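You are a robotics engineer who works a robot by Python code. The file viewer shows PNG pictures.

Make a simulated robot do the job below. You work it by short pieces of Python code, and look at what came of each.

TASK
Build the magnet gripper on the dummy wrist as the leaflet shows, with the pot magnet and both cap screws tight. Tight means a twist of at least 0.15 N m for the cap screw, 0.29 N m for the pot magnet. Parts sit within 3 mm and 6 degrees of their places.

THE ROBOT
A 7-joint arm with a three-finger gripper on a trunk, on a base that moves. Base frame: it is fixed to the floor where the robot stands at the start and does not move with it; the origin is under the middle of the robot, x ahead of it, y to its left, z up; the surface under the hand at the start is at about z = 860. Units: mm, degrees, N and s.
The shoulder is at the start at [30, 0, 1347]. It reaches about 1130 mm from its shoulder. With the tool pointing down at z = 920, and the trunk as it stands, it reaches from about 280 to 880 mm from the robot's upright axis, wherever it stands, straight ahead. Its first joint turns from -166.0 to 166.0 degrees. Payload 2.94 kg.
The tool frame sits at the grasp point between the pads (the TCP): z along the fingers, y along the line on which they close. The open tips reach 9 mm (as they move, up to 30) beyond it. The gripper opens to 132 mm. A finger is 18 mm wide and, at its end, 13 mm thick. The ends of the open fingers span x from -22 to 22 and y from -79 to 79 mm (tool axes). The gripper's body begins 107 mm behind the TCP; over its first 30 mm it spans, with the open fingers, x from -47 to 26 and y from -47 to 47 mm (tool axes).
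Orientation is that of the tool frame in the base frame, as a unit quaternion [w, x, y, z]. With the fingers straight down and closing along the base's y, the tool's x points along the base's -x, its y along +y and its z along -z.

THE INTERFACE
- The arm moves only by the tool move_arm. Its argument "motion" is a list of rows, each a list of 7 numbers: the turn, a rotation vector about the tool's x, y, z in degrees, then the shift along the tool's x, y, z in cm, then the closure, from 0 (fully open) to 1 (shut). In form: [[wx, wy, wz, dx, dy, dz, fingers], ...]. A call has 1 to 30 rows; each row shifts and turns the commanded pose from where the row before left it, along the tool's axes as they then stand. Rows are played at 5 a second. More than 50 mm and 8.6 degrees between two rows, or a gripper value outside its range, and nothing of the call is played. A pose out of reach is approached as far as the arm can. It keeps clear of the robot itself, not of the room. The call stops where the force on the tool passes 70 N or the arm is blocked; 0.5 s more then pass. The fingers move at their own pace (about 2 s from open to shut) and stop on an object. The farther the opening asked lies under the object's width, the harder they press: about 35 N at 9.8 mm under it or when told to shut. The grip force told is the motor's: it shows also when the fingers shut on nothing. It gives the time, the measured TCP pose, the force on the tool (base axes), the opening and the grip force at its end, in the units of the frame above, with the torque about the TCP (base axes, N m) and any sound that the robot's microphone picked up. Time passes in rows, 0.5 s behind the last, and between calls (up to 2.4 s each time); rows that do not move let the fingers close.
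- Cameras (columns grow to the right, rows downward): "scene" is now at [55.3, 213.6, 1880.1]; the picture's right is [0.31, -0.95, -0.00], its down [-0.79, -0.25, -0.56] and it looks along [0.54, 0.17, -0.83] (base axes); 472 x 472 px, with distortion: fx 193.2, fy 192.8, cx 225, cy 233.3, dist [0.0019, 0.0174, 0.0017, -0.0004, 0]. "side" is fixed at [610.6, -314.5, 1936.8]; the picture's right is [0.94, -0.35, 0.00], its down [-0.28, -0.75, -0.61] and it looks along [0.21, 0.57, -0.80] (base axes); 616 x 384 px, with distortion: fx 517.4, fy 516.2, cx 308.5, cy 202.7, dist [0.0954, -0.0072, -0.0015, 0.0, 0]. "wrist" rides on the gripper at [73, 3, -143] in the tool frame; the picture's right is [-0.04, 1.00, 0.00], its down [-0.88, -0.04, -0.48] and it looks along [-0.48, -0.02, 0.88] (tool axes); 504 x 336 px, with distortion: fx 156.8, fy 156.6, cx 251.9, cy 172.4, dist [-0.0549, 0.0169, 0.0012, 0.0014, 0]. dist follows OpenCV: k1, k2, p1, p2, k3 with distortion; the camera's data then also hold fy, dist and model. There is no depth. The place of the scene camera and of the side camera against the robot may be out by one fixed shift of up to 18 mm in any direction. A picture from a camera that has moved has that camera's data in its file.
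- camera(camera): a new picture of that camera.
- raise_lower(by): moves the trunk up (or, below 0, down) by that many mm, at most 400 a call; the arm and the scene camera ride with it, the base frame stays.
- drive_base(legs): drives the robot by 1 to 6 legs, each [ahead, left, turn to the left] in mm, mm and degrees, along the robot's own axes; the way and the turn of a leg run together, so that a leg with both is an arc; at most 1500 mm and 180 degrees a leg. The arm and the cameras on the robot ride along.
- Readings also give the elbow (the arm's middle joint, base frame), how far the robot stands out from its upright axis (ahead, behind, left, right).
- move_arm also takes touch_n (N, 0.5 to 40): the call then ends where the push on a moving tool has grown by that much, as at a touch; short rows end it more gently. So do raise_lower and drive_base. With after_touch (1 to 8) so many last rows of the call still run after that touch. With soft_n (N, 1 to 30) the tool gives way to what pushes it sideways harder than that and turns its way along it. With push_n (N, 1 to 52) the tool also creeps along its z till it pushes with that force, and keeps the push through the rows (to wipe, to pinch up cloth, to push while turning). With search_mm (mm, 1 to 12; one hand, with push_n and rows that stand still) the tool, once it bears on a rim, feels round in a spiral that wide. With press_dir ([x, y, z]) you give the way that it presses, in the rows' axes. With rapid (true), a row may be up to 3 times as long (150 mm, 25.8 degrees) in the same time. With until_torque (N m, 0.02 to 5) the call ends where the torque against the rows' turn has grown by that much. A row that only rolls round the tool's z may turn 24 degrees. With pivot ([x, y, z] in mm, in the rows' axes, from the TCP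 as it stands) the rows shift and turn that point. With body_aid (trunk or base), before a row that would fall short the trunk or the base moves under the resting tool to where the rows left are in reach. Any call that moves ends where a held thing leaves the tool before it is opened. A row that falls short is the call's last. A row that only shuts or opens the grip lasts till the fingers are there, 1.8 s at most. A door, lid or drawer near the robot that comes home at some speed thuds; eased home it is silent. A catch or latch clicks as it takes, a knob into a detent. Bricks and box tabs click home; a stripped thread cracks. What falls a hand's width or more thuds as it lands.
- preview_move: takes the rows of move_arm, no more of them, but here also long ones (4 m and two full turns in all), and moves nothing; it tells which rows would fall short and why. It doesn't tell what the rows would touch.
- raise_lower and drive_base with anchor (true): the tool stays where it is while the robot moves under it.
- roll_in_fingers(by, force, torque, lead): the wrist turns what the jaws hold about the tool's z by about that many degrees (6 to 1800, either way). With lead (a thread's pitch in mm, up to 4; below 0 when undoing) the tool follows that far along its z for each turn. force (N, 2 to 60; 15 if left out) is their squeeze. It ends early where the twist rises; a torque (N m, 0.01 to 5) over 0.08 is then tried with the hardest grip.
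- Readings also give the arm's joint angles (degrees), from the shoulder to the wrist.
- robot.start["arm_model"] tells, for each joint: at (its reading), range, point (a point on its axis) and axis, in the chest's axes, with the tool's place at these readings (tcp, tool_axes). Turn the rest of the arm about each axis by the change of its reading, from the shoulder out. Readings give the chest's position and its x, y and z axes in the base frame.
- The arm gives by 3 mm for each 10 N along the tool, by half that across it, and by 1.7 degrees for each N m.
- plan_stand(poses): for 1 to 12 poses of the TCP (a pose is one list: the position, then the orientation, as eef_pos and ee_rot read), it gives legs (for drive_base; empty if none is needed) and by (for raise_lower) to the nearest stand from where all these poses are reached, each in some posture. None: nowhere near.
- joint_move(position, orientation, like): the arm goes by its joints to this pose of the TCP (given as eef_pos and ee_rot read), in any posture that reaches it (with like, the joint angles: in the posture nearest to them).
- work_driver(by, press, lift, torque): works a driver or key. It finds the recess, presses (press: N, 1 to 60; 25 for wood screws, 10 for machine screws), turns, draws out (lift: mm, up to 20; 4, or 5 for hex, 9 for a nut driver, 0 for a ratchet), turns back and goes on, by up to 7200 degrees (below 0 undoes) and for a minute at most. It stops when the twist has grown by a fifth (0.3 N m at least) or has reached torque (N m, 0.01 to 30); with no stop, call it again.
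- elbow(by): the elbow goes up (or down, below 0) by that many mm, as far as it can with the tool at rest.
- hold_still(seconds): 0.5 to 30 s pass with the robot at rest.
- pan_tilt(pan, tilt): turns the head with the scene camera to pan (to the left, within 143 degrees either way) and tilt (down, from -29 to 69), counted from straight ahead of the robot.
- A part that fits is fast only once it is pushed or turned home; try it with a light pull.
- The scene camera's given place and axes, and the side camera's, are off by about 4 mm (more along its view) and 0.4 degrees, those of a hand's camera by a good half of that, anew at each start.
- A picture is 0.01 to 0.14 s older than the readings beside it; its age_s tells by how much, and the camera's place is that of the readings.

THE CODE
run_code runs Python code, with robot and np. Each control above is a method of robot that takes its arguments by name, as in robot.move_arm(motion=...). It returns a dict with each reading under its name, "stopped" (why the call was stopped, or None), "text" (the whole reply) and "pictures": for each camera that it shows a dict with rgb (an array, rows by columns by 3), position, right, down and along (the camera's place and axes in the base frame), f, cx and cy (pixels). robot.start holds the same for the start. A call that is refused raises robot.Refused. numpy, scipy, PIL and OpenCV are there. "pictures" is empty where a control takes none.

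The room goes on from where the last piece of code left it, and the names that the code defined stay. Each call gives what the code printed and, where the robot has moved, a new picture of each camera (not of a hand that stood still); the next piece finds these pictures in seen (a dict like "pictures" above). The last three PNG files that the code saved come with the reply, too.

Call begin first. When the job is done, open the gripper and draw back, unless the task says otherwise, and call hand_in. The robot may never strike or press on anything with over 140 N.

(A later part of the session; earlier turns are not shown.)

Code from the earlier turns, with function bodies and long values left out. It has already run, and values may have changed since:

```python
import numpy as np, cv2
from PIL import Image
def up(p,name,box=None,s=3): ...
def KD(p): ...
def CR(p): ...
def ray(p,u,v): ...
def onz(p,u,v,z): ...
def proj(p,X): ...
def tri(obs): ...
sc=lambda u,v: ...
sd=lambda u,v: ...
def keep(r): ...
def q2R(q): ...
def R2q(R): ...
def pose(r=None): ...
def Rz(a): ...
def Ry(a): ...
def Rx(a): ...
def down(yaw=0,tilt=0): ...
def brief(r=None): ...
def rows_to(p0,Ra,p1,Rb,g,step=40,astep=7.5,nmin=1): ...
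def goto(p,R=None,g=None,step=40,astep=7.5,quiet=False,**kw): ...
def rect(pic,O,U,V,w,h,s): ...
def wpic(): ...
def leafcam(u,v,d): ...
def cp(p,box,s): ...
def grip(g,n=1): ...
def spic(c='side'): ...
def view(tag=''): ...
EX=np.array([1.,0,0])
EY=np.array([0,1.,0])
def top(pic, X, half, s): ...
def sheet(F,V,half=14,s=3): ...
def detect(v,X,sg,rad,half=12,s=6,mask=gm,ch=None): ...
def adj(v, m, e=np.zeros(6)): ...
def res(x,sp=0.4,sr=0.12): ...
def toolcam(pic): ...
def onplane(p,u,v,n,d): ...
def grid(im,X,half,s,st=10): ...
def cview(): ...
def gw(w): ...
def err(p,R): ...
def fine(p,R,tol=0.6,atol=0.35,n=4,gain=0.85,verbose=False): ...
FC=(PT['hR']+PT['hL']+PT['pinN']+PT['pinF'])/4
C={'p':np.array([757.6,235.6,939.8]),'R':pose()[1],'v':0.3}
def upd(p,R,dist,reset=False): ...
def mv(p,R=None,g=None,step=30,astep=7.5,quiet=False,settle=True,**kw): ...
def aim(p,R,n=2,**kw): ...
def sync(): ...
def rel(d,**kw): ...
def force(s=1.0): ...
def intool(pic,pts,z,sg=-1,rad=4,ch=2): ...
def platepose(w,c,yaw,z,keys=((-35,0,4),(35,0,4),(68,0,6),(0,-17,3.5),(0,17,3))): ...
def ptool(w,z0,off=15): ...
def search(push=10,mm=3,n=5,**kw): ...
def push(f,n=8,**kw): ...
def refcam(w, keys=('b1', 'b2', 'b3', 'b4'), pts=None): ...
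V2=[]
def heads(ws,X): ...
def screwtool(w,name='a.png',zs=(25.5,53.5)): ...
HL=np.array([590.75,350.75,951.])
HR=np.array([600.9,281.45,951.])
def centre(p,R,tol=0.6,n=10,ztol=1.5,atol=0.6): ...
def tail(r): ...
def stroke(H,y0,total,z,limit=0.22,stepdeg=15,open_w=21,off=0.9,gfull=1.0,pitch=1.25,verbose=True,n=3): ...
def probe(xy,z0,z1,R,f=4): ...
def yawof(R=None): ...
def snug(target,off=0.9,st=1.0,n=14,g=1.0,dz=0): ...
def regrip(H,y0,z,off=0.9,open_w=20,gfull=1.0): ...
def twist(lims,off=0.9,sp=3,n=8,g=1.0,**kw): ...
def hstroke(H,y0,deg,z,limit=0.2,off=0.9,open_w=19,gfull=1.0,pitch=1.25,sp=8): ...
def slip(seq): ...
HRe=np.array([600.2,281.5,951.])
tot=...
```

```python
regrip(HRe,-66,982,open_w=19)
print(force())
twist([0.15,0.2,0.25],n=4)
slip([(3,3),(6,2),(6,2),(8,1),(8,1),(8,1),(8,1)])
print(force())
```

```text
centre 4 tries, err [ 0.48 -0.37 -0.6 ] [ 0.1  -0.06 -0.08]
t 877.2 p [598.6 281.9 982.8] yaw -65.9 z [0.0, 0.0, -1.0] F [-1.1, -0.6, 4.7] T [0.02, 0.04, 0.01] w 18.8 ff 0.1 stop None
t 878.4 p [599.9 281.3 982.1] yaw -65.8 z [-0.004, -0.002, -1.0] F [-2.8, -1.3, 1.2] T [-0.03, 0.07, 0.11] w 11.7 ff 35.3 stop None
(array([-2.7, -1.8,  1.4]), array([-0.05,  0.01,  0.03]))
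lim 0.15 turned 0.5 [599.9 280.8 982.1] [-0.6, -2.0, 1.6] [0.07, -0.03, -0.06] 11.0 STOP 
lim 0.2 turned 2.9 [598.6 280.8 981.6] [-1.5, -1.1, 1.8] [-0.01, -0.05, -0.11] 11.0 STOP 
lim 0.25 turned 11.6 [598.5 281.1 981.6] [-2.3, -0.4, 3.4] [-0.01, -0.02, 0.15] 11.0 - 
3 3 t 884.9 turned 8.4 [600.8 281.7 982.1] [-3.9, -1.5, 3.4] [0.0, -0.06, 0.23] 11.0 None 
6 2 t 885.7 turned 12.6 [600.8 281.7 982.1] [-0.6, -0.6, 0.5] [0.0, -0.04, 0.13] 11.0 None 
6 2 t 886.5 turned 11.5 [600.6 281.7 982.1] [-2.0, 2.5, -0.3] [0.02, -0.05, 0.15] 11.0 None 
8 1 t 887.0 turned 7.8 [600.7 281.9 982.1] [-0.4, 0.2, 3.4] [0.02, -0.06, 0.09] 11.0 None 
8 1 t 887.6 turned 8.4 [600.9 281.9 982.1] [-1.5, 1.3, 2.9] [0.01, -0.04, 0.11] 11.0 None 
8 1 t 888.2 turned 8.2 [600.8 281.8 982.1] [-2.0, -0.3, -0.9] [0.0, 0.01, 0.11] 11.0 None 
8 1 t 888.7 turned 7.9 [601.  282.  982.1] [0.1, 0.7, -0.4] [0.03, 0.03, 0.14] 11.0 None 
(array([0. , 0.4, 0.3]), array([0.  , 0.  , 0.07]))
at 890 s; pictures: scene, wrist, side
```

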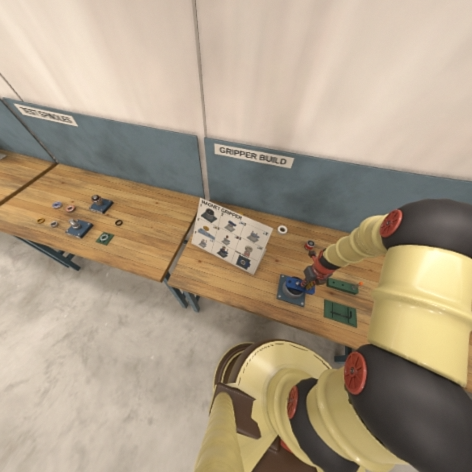

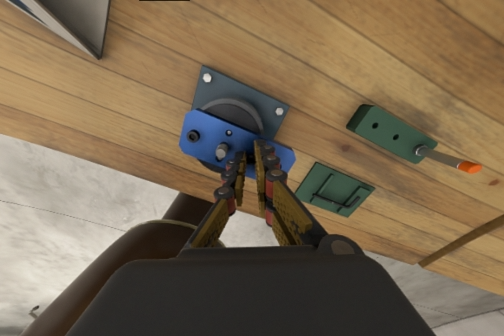

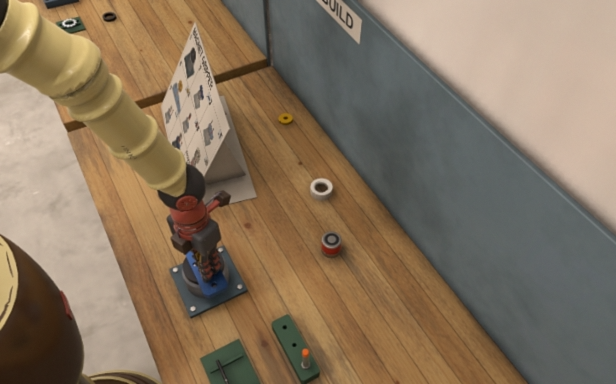

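```python
grip(gw(20));sync()
mv([HRe[0],HRe[1],1000],step=4,quiet=True);mv([HRe[0],HRe[1],1035],step=15,quiet=True)
grip(gw(110))
V4=[]
for p,y in [([605,245,1005],-81.6),([660,325,1000],8.3)]:
    mv(p,down(y),quiet=True);w,n=refcam(cview());V4.append(w)
Image.fromarray(np.hstack([grid(top(w,FC+[0,0,22],55,8),FC+[0,0,22],55,8) for w in V4])).save('a.png')
V5=[]
for p,y in [([640,90,1000],8.3),([630,90,950],8.3),([560,80,945],8.3),([580,60,945],-81.6),([580,110,945],-81.6),([580,75,945],98.3)]:
    mv(p,down(y),g=gw(90),quiet=True,step=20);V5.append(cview());brief()
Image.fromarray(np.vstack([np.hstack([grid(top(w,[590,75,880],60,5),[590,75],60,5) for w in vs]) for vs in (V5[:3],V5[3:])])).save('b.png')
```

```text
t 907.5 p [643.4  89.3 997.7] yaw 8.3 z [-0.002, 0.002, -1.0] F [0.5, -0.2, 0.1] T [0.02, -0.02, -0.01] w 90.0 ff 0.0 stop None
t 909.6 p [629.3  91.1 949.8] yaw 8.3 z [-0.002, 0.002, -1.0] F [0.6, -0.4, 0.2] T [0.01, 0.0, -0.01] w 90.0 ff 0.0 stop None
t 912.5 p [558.4  80.  946.2] yaw 8.3 z [0.002, 0.0, -1.0] F [0.4, 0.6, -0.7] T [0.01, -0.01, 0.03] w 90.0 ff 0.2 stop None
t 917.2 p [580.3  60.3 943.7] yaw -81.6 z [-0.002, 0.001, -1.0] F [-0.3, 0.5, 0.3] T [0.02, 0.01, 0.01] w 90.0 ff 0.0 stop None
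t 919.4 p [578.3 110.1 944.9] yaw -81.7 z [0.011, -0.002, -1.0] F [-0.5, 0.6, 0.1] T [-0.01, 0.02, 0.01] w 90.0 ff 0.0 stop None
t 925.9 p [579.9  75.4 945.8] yaw 98.3 z [-0.003, -0.003, -1.0] F [-0.4, 0.8, 0.1] T [-0.03, -0.03, -0.02] w 90.0 ff 0.0 stop None
at 926 s; pictures: scene, wrist, side, a.png, b.png
```

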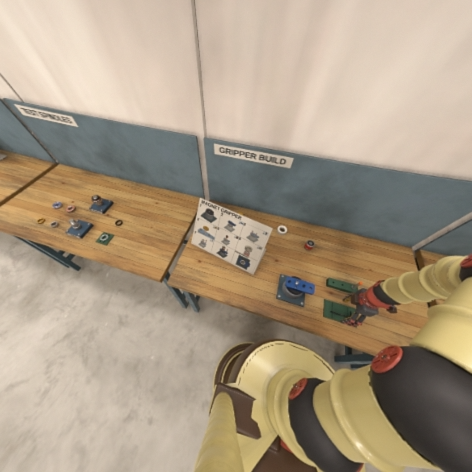

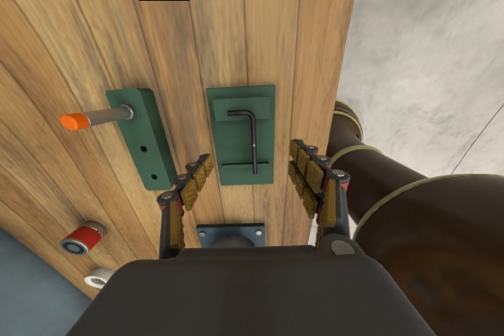

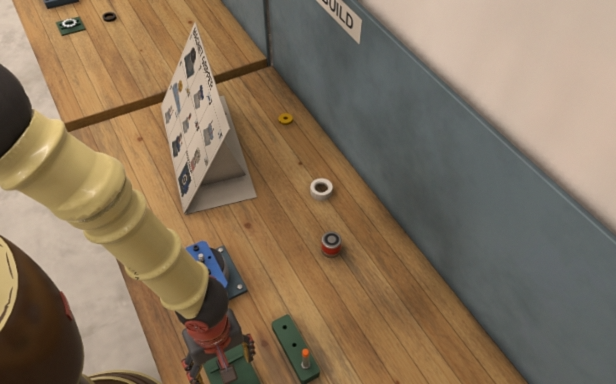

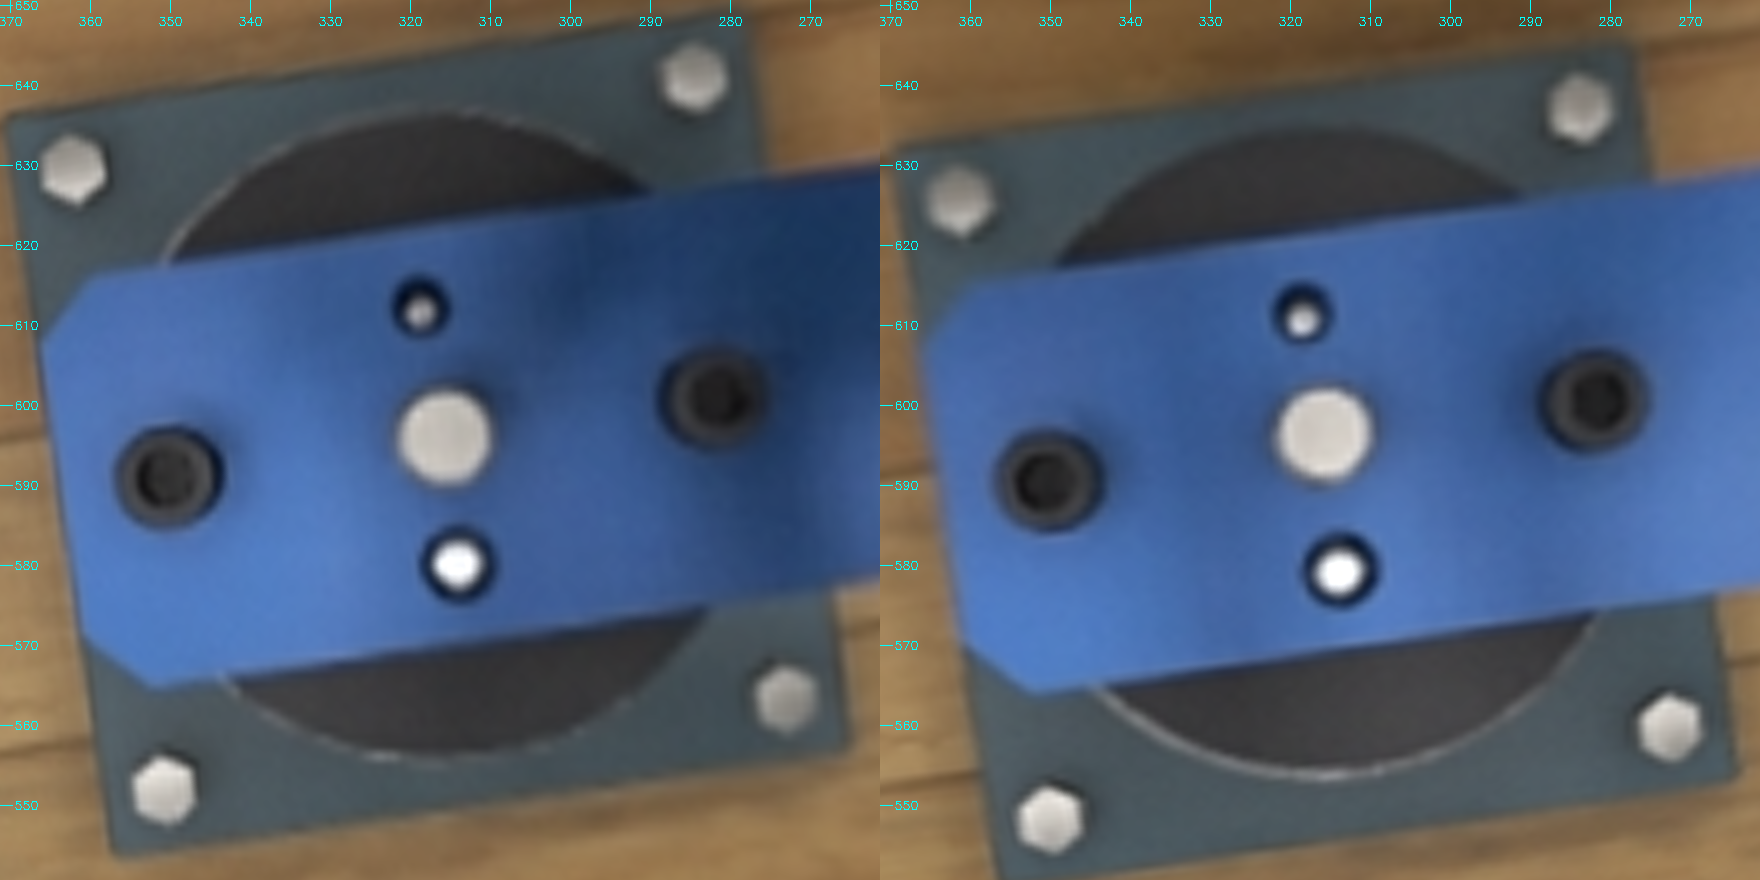

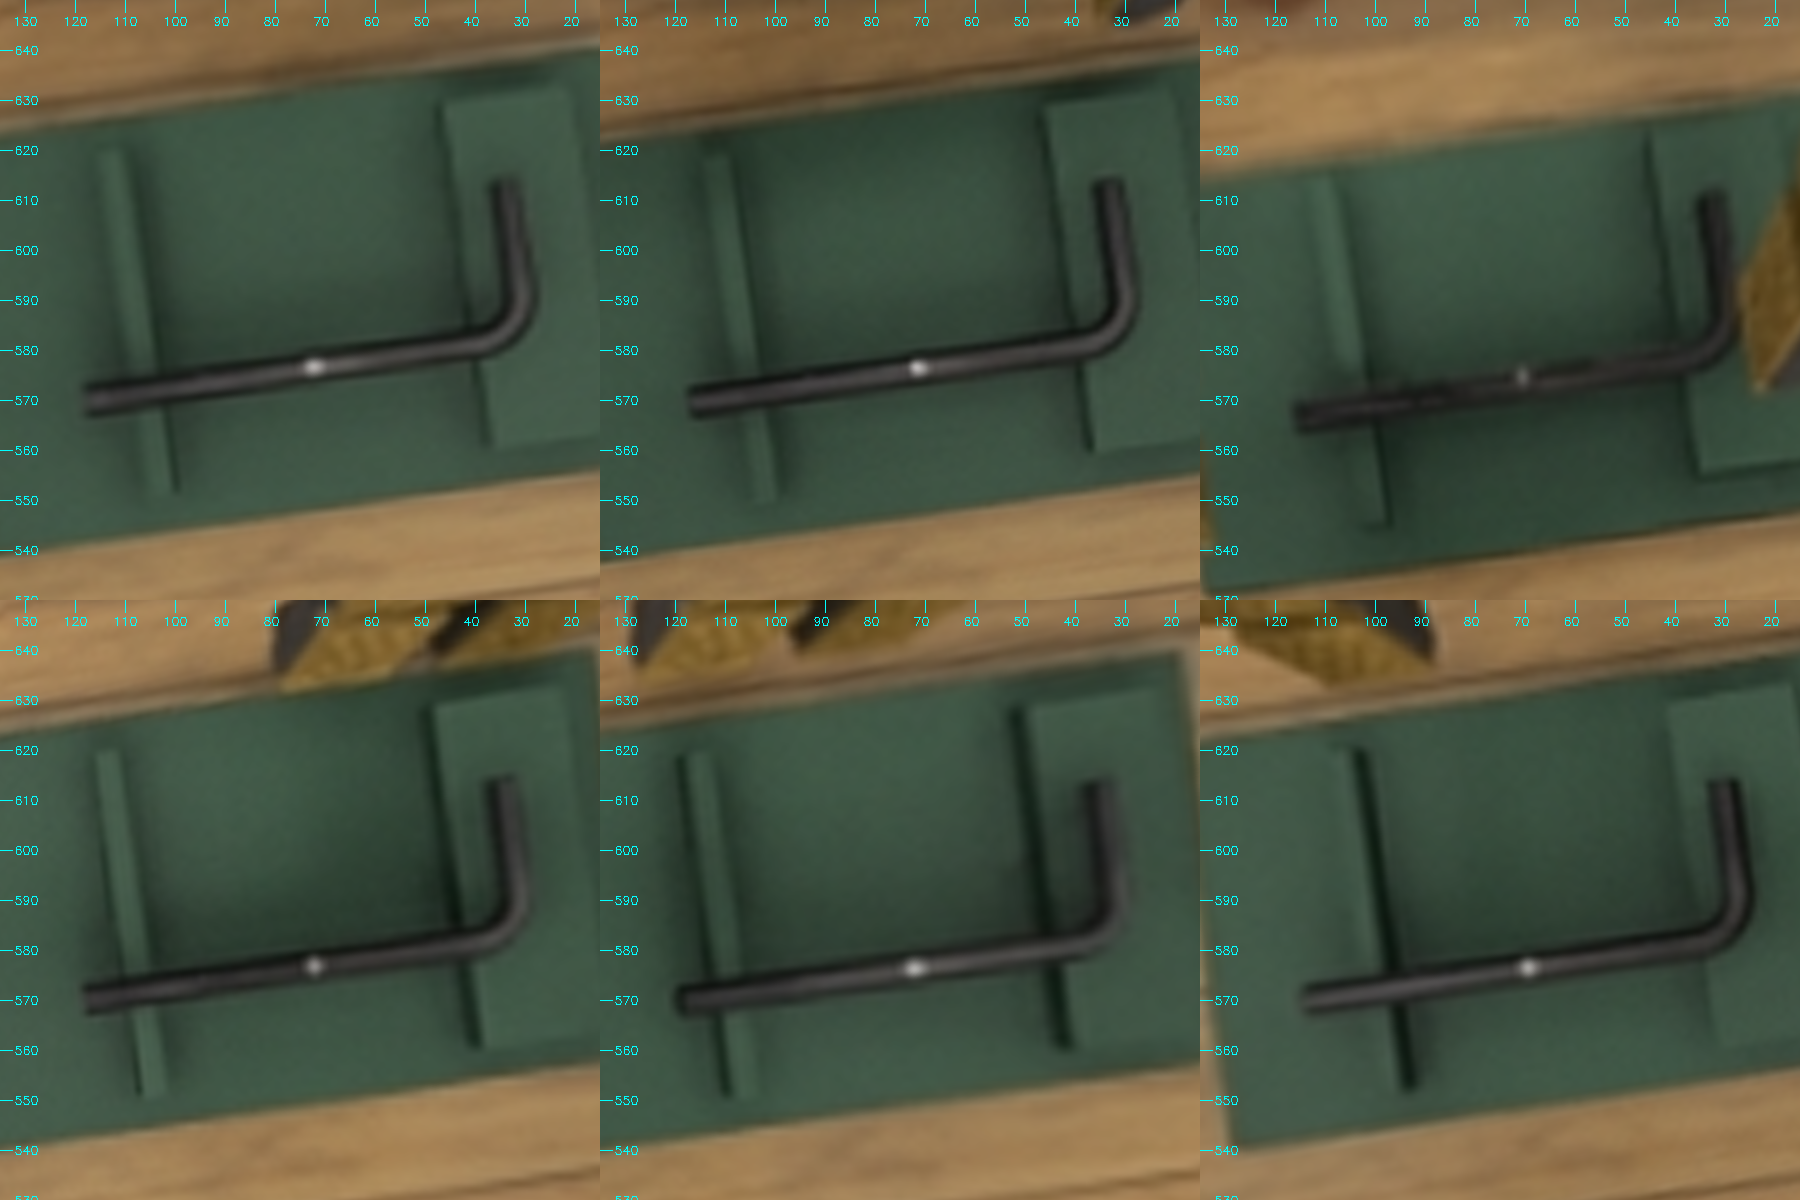

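```python
def TV(i,u,v,c=(590,75,880),half=60,s=5):
    u=u-600*(i%3);v=v-600*(i//3)
    X=np.array([c[0]+half-v/s,c[1]+half-u/s,c[2]]);return (V5[i],*proj(V5[i],X)[0])
print('dot',tri([TV(0,314,367),TV(1,918,368),TV(2,1523,376),TV(3,315,965),TV(4,914,968),TV(5,1528,967)]))
print('long tip',tri([TV(0,83,401),TV(1,688,403),TV(2,1294,418),TV(3,85,1000),TV(4,679,1002),TV(5,1300,1001)]))
print('short tip',tri([TV(0,505,177),TV(1,1109,177),TV(2,1712,190),TV(3,502,775),TV(4,1099,779),TV(5,1723,778)]))
print('block corner',tri([TV(0,494,449),TV(1,1094,451),TV(2,1702,472),TV(3,483,1049),TV(4,1073,1049),TV(5,1712,1045)]))
print('rib end',tri([TV(0,163,492),TV(1,764,501),TV(2,1375,527),TV(3,152,1097),TV(4,742,1096),TV(5,1390,1089)]))
ims=[top(V5[i],[590,72,875],80,4) for i in (0,2,4,5)]
Image.fromarray(np.clip((np.vstack([np.hstack(ims[:2]),np.hstack(ims[2:])])/255.)**0.7*300,0,255).astype(np.uint8)).save('a.png')
```

```text
dot (array([576.63,  70.93, 876.5 ]), [1.12, 0.27, 0.63, 0.44, 0.56, 0.41])
long tip (array([569.52, 117.99, 874.46]), [1.19, 0.34, 1.01, 0.58, 0.48, 0.18])
short tip (array([615.62,  31.8 , 874.41]), [1.12, 0.51, 0.32, 0.51, 0.59, 0.76])
block corner (array([559.64,  33.76, 869.99]), [0.66, 0.38, 1.13, 0.08, 0.19, 0.4])
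rib end (array([549.56, 102.66, 867.  ]), [1.33, 0.59, 1.42, 0.4, 0.82, 0.57])
at 926 s; pictures: a.png
```

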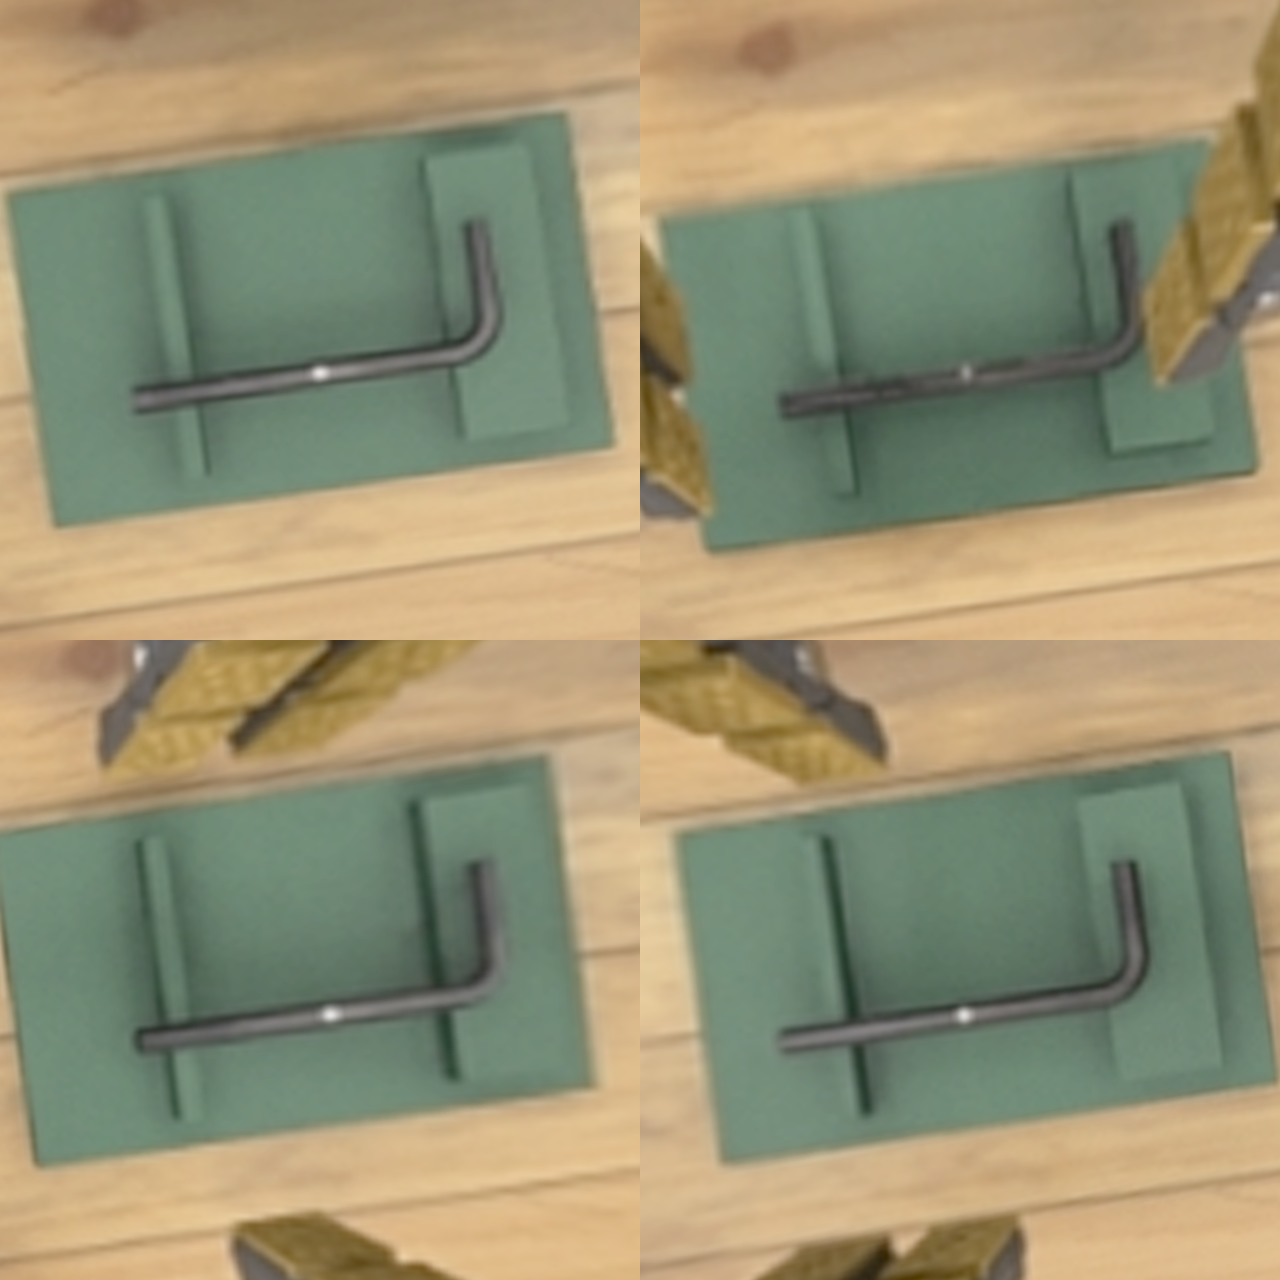

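```python
ux=Rz(8.35)@EX;uy=Rz(8.35)@EY
mv([600,110,1010],down(8.35),g=0.0,quiet=True)
def sockets(H,zs=(935,931,928)):
    out=[]
    q=H+84*ux-4*uy
    mv([q[0],q[1],1010],down(8.35),g=0.0,quiet=True)
    for i,z in enumerate(zs):
        r=mv([q[0],q[1]+i,z],down(8.35),step=10,quiet=True,touch_n=8)
        if r['stopped']: brief();break
        w=cview()
        w['rgb']=np.mean([w['rgb']]+[wpic()['rgb'] for k in range(3)],0).astype(np.float32);out.append(w)
    mv([q[0],q[1],1010],down(8.35),quiet=True,step=15)
    return out
WR=sockets(HR);WL=sockets(HL)
def boost(im): return np.clip(im*2.6,0,255).astype(np.uint8)
Image.fromarray(np.vstack([np.hstack([grid(boost(top(w,H+[0,0,8],10,25)),H,10,25,2) for w in ws]) for H,ws in ((HR,WR),(HL,WL))])).save('a.png')
```

```text
at 956 s; pictures: scene, wrist, side, a.png
```

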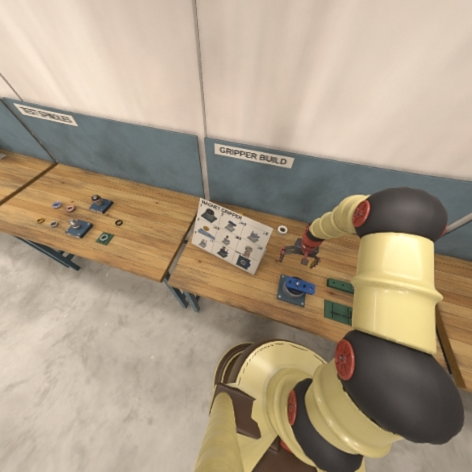

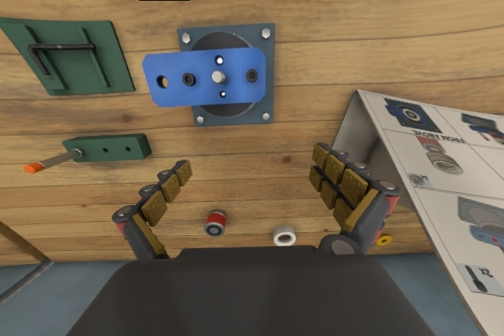

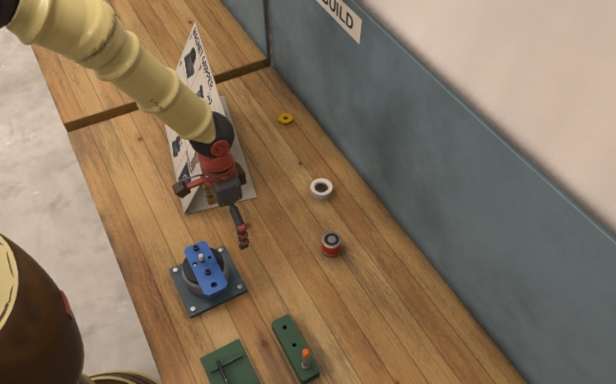

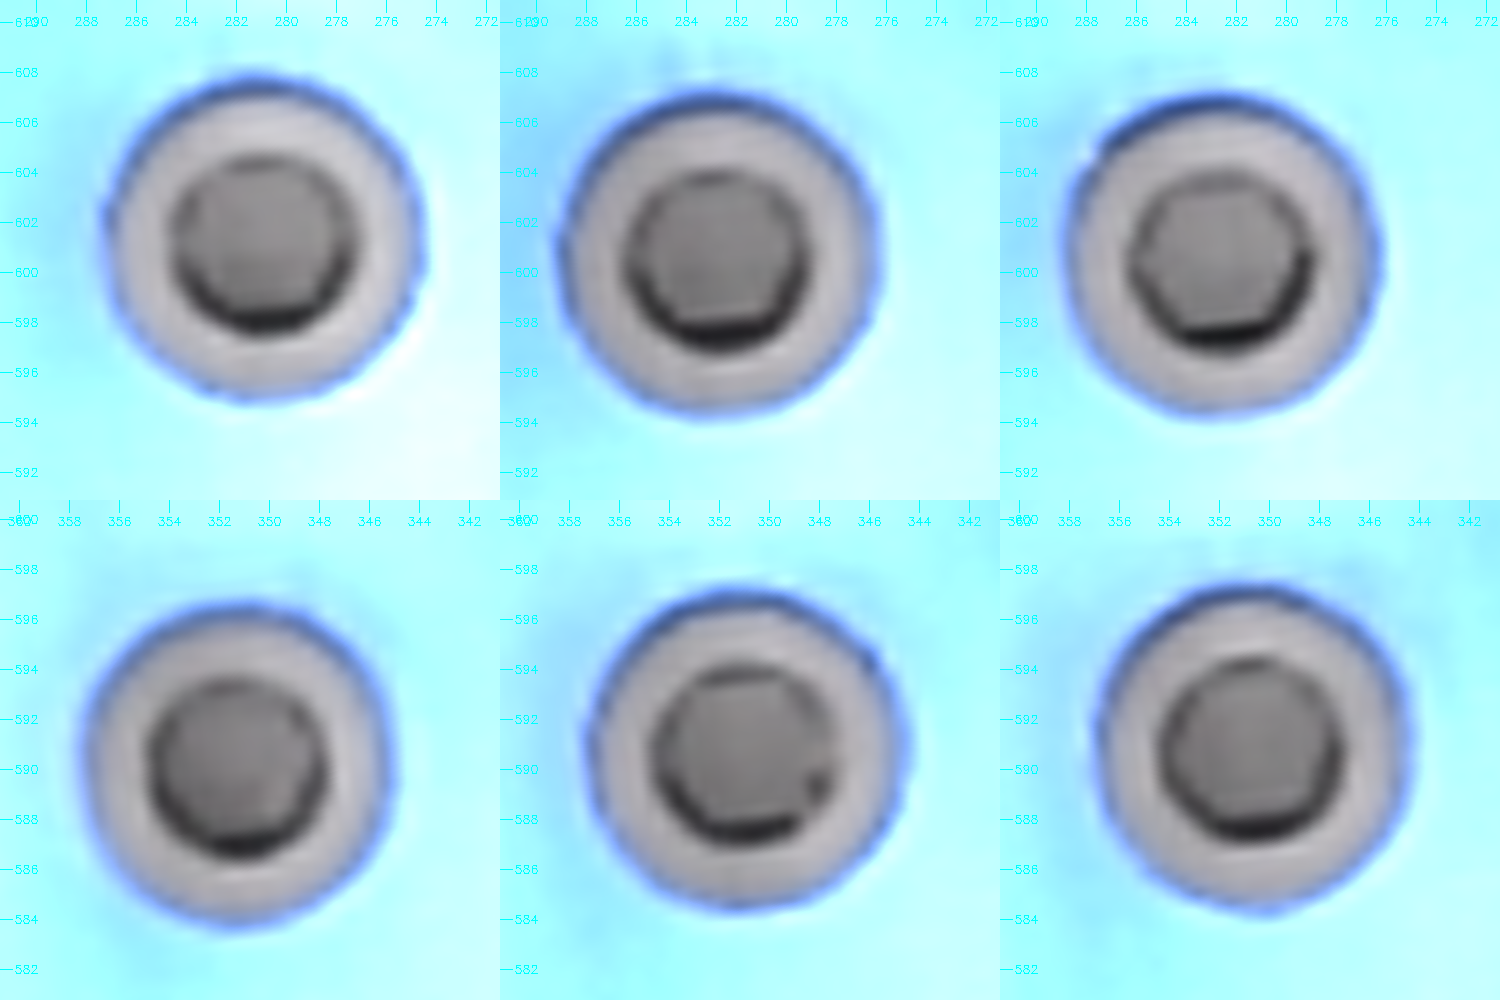

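```python
def hexang(w,H):
    s=25;im=top(w,H+[0,0,8],10,s).astype(np.float32)
    b=im[...,2]-im[...,0]; m=np.clip((45-b)/25,0,1)
    yy,xx=np.mgrid[:im.shape[0],:im.shape[1]];cy=(m*yy).sum()/m.sum();cx=(m*xx).sum()/m.sum()
    g=im.mean(2);X=-(yy-cy)/s;Y=-(xx-cx)/s
    # refine centre on the dark ring
    r=np.hypot(X,Y);th=np.arctan2(Y,X)
    sel=(r>2.5)&(r<3.3)
    c6=(-(g[sel]-g[sel].mean())*np.exp(6j*th[sel])).mean()
    return round(np.degrees(np.angle(c6))/6,1),round(abs(c6),2),np.array([H[0]+10-cy/s,H[1]+10-cx/s])
for w in WR: print('R',hexang(w,HR))
for w in WL: print('L',hexang(w,HL))
obs=[]
for w in V2+V4:
    d=detect(w,FC+[0,0,34],1,5,mask=None)
    if d is not None: obs.append((w,*d[0]))
print('stud top',tri(obs))
def Rh(al,pitch=0):   # tool level, y up, z at azimuth al
    return Rz(al)@Ry(pitch)@np.array([[0,0,1.],[1,0,0],[0,1,0]])
KT=np.array([45,-33,17.])
for H,n in ((HR,'R'),(HL,'L')):
    for al in (-52,8,38,68,98):
        R=Rh(al);p=H+[0,0,4]-R@KT
        r=robot.plan_stand(poses=[[*map(float,p),*R2q(R)]]);print(n,al,p,r['text'].replace('\n',' ')[:200])
```

```text
R (np.float64(6.6), np.float64(1.69), array([601.25, 280.96]))
R (np.float64(5.2), np.float64(1.57), array([600.64, 282.75]))
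R (np.float64(5.4), np.float64(1.77), array([600.59, 282.68]))
L (np.float64(8.7), np.float64(1.41), array([590.12, 351.32]))
L (np.float64(7.7), np.float64(1.95), array([590.66, 351.  ]))
L (np.float64(9.8), np.float64(1.43), array([590.86, 350.68]))
stud top (array([595.82, 316.11, 972.44]), [0.08, 0.16, 0.2, 0.15, 0.3, 0.19])
R -52 [554.97 267.14 988.  ] legs: [] by: 0.0
R 8 [590.33 234.52 988.  ] legs: [] by: 0.0
R 38 [615.21 235.52 988.  ] legs: [] by: 0.0
R 68 [636.25 248.83 988.  ] legs: [] by: 0.0
R 98 [647.83 270.88 988.  ] legs: [] by: 0.0
L -52 [544.82 336.44 988.  ] legs: [] by: 0.0
L 8 [580.18 303.82 988.  ] legs: [[-75.0, 0.0, 0.0]] by: 0.0
L 38 [605.06 304.82 988.  ] legs: [] by: 0.0
L 68 [626.1  318.13 988.  ] legs: [] by: 0.0
L 98 [637.68 340.18 988.  ] legs: [] by: 0.0
at 956 s; pictures: scene, wrist, side
```

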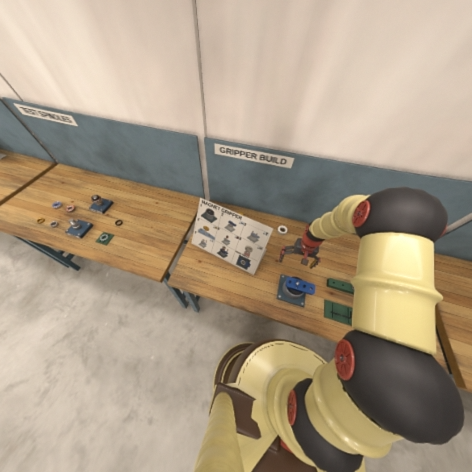

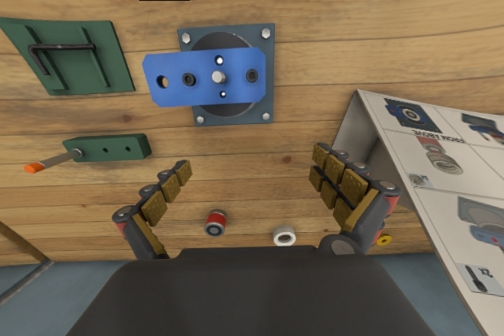

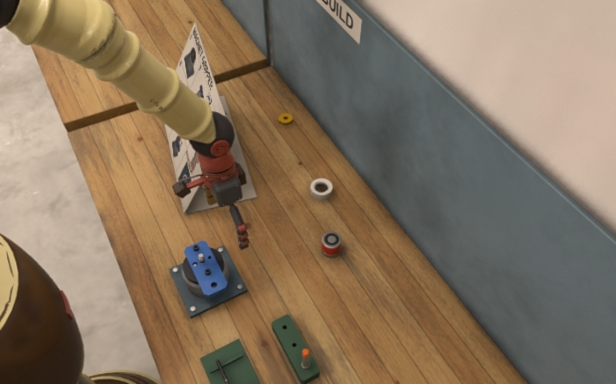

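```python
KP=np.array([576.6,71.2,873.5]);Rk=down(98.5)
mv([600,130,1010],down(60),g=gw(24),quiet=True)
mv([KP[0],KP[1],1000],Rk,quiet=True)
mv([KP[0],KP[1],915],Rk,step=12)
centre([KP[0],KP[1],897],Rk,tol=0.9,n=5)
r=mv([KP[0],KP[1],884],Rk,step=1,touch_n=3)
w=cview();up(w,'a.png',(200,90,310,220),8)
```

```text
t 963.3 p [574.7  68.5 915.6] yaw 98.4 z [-0.003, -0.003, -1.0] F [0.1, 0.1, -0.5] T [0.0, 0.02, -0.03] w 24.4 ff 0.2 stop None
centre 3 tries, err [ 0.1 -0.8 -0.1] [0.05 0.41 0.06]
t 969.0 p [575.4  71.1 895.9] yaw 98.6 z [0.007, -0.001, -1.0] F [0.0, 0.9, -0.8] T [0.0, 0.01, 0.01] w 24.4 ff 0.1 stop stopped in row 4: the force on the tool changed by as much as was asked; the commanded pose now lies on the row's line, as far along as the tool got
at 970 s; pictures: scene, wrist, side, a.png
```

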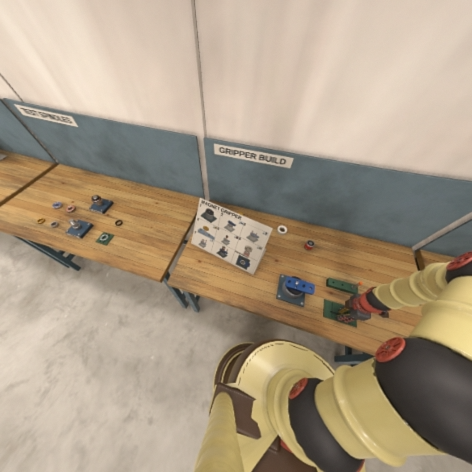

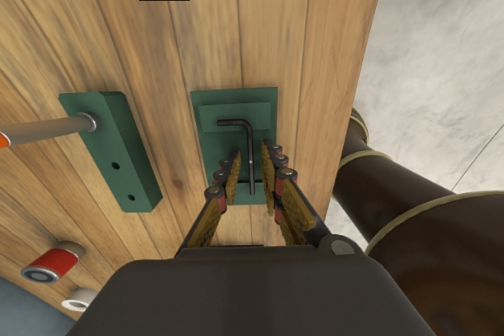

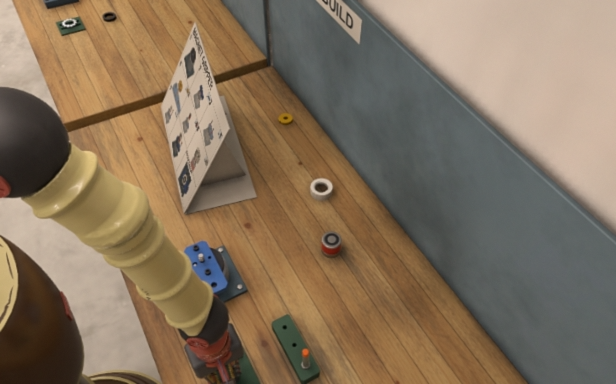

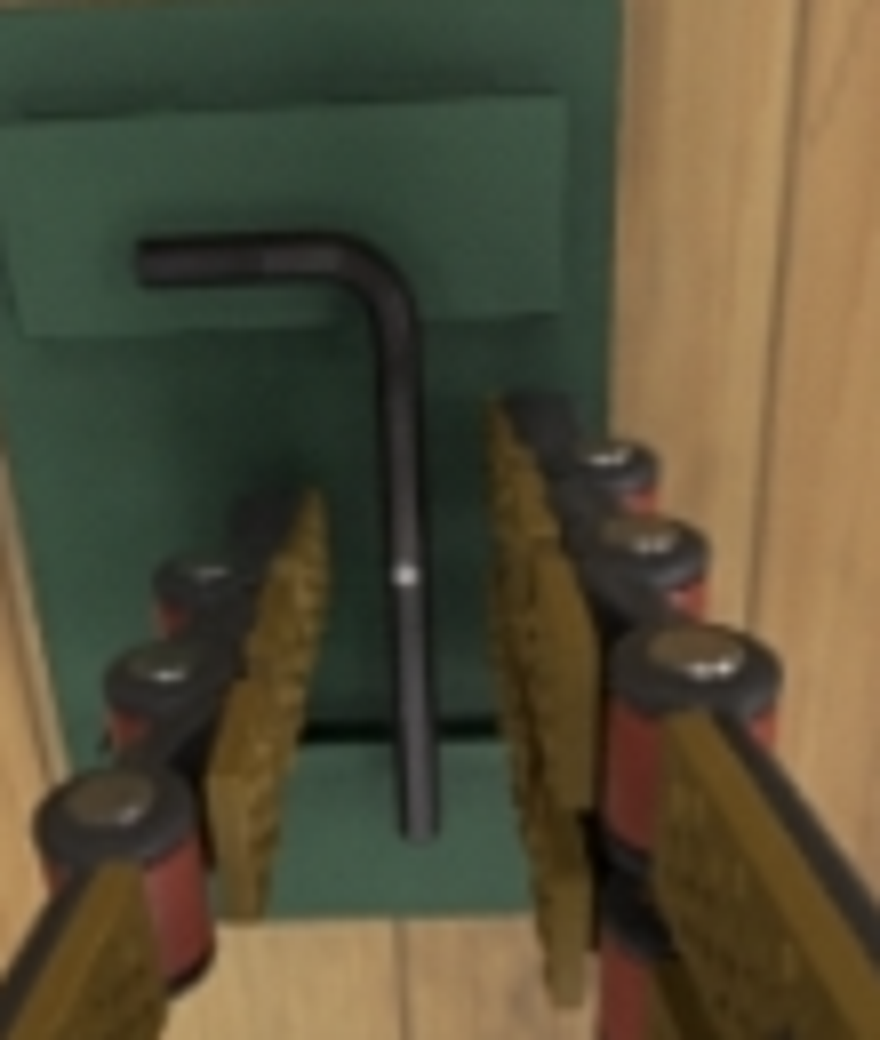

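```python
grip(gw(13));sync()
push(1.5,n=5)
K0=pose();wk0=wpic()
grip(1.0,3);brief();print(force());sync()
K1=pose();wk1=wpic()
r=rel([0,0,8],step=1.5);print(force())
wk2=wpic()
Image.fromarray(np.hstack([np.array(Image.fromarray(i['rgb']).crop((205,100,285,210)).resize((640,880),Image.BICUBIC)) for i in (wk0,wk1,wk2)])).save('a.png')
```

```text
t 971.6 p [575.9  71.  893. ] yaw 98.6 z [0.004, -0.001, -1.0] F [-0.3, 0.9, 1.8] T [0.07, 0.0, -0.04] w 12.3 ff 0.0 stop None
t 973.0 p [576.6  71.5 892.7] yaw 98.6 z [0.004, -0.001, -1.0] F [0.5, 0.1, 0.3] T [0.01, -0.01, 0.02] w 6.8 ff 34.9 stop None
(array([-0.2, -0.4,  0. ]), array([0.  , 0.  , 0.02]))
t 975.4 p [575.3  72.3 901.1] yaw 98.6 z [0.004, -0.001, -1.0] F [0.5, -0.4, -0.1] T [0.03, 0.01, -0.01] w 6.8 ff 34.2 stop None
(array([ 0.7,  0.3, -0.5]), array([-0.02,  0.01,  0.02]))
at 977 s; pictures: scene, wrist, side, a.png
```

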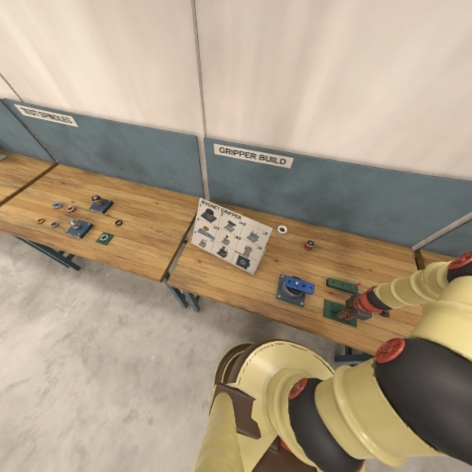

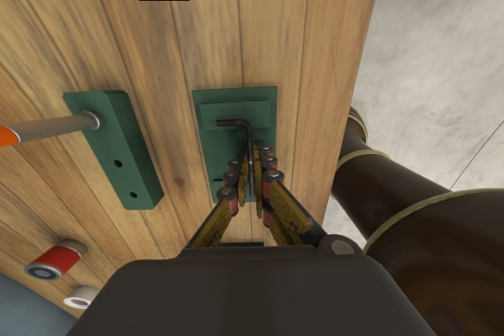

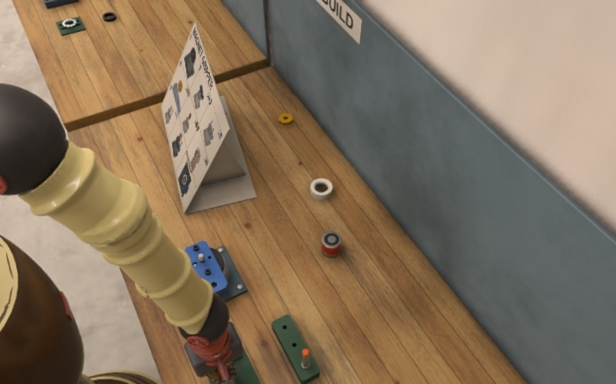

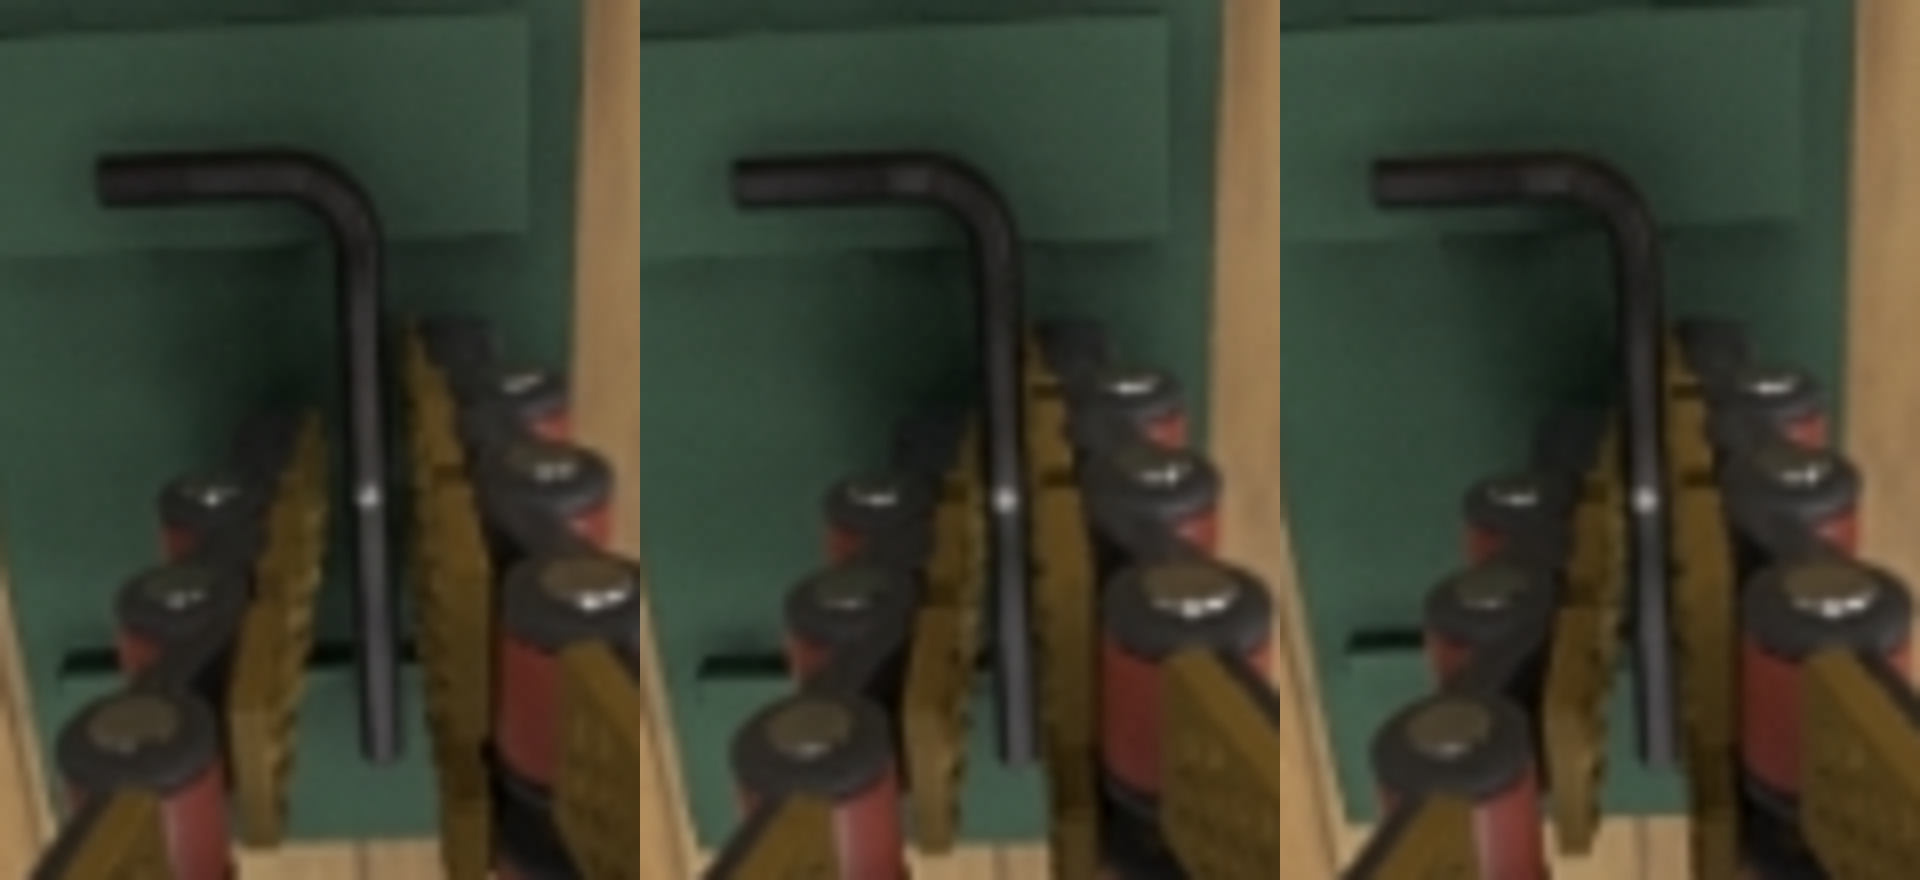

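```python
rel([0,0,30],step=3,quiet=True);mv([C['p'][0],C['p'][1],1060],step=8)
wk3=wpic();t=toolcam(wk3)
def ttop(t,z,half=60,s=8,c=(0,0)):   # tool-frame view: right=+y, up=+x
    im=rect(t,np.array([c[0]+half,c[1]-half,z]),EY,-EX,2*half,2*half,s);im=np.ascontiguousarray(im)
    for k in range(-half,half,10):
        cv2.line(im,((k+half)*s,0),((k+half)*s,10),(0,255,255),1);cv2.putText(im,str(k+c[1]),((k+half)*s-8,22),0,0.4,(0,255,255),1)
        cv2.line(im,(0,(half-k)*s),(10,(half-k)*s),(0,255,255),1);cv2.putText(im,str(k+c[0]),(12,(half-k)*s+4),0,0.4,(0,255,255),1)
    return im
Image.fromarray(np.hstack([ttop(t,19.2),ttop(t,19.2,20,24,(35,-18))])).save('a.png')
Ra=Rh(65.7);pa=HR+[0,0,70]-Ra@KT
Rm=down(-24.3);pm=np.array([600,150,1100.])
rows=rows_to(C['p'],C['R'],pm,Rm,1.0,step=100,astep=25)+rows_to(pm,Rm,pa,Ra,1.0,step=30,astep=8)+rows_to(pa,Ra,pa-[0,0,66],Ra,1.0,step=30)+rows_to(pa-[0,0,66],Ra,HR+[0,0,4]-Rh(35)@KT,Rh(35),1.0,step=30)
print(len(rows),robot.preview_move(motion=rows)['text'])
```

```text
t 983.6 p [ 574.2   71.9 1060.9] yaw 98.6 z [0.004, -0.001, -1.0] F [-0.3, -0.4, -0.4] T [0.02, -0.01, -0.02] w 6.8 ff 34.7 stop None
25 every row is in reach
at 984 s; pictures: scene, wrist, side, a.png
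```

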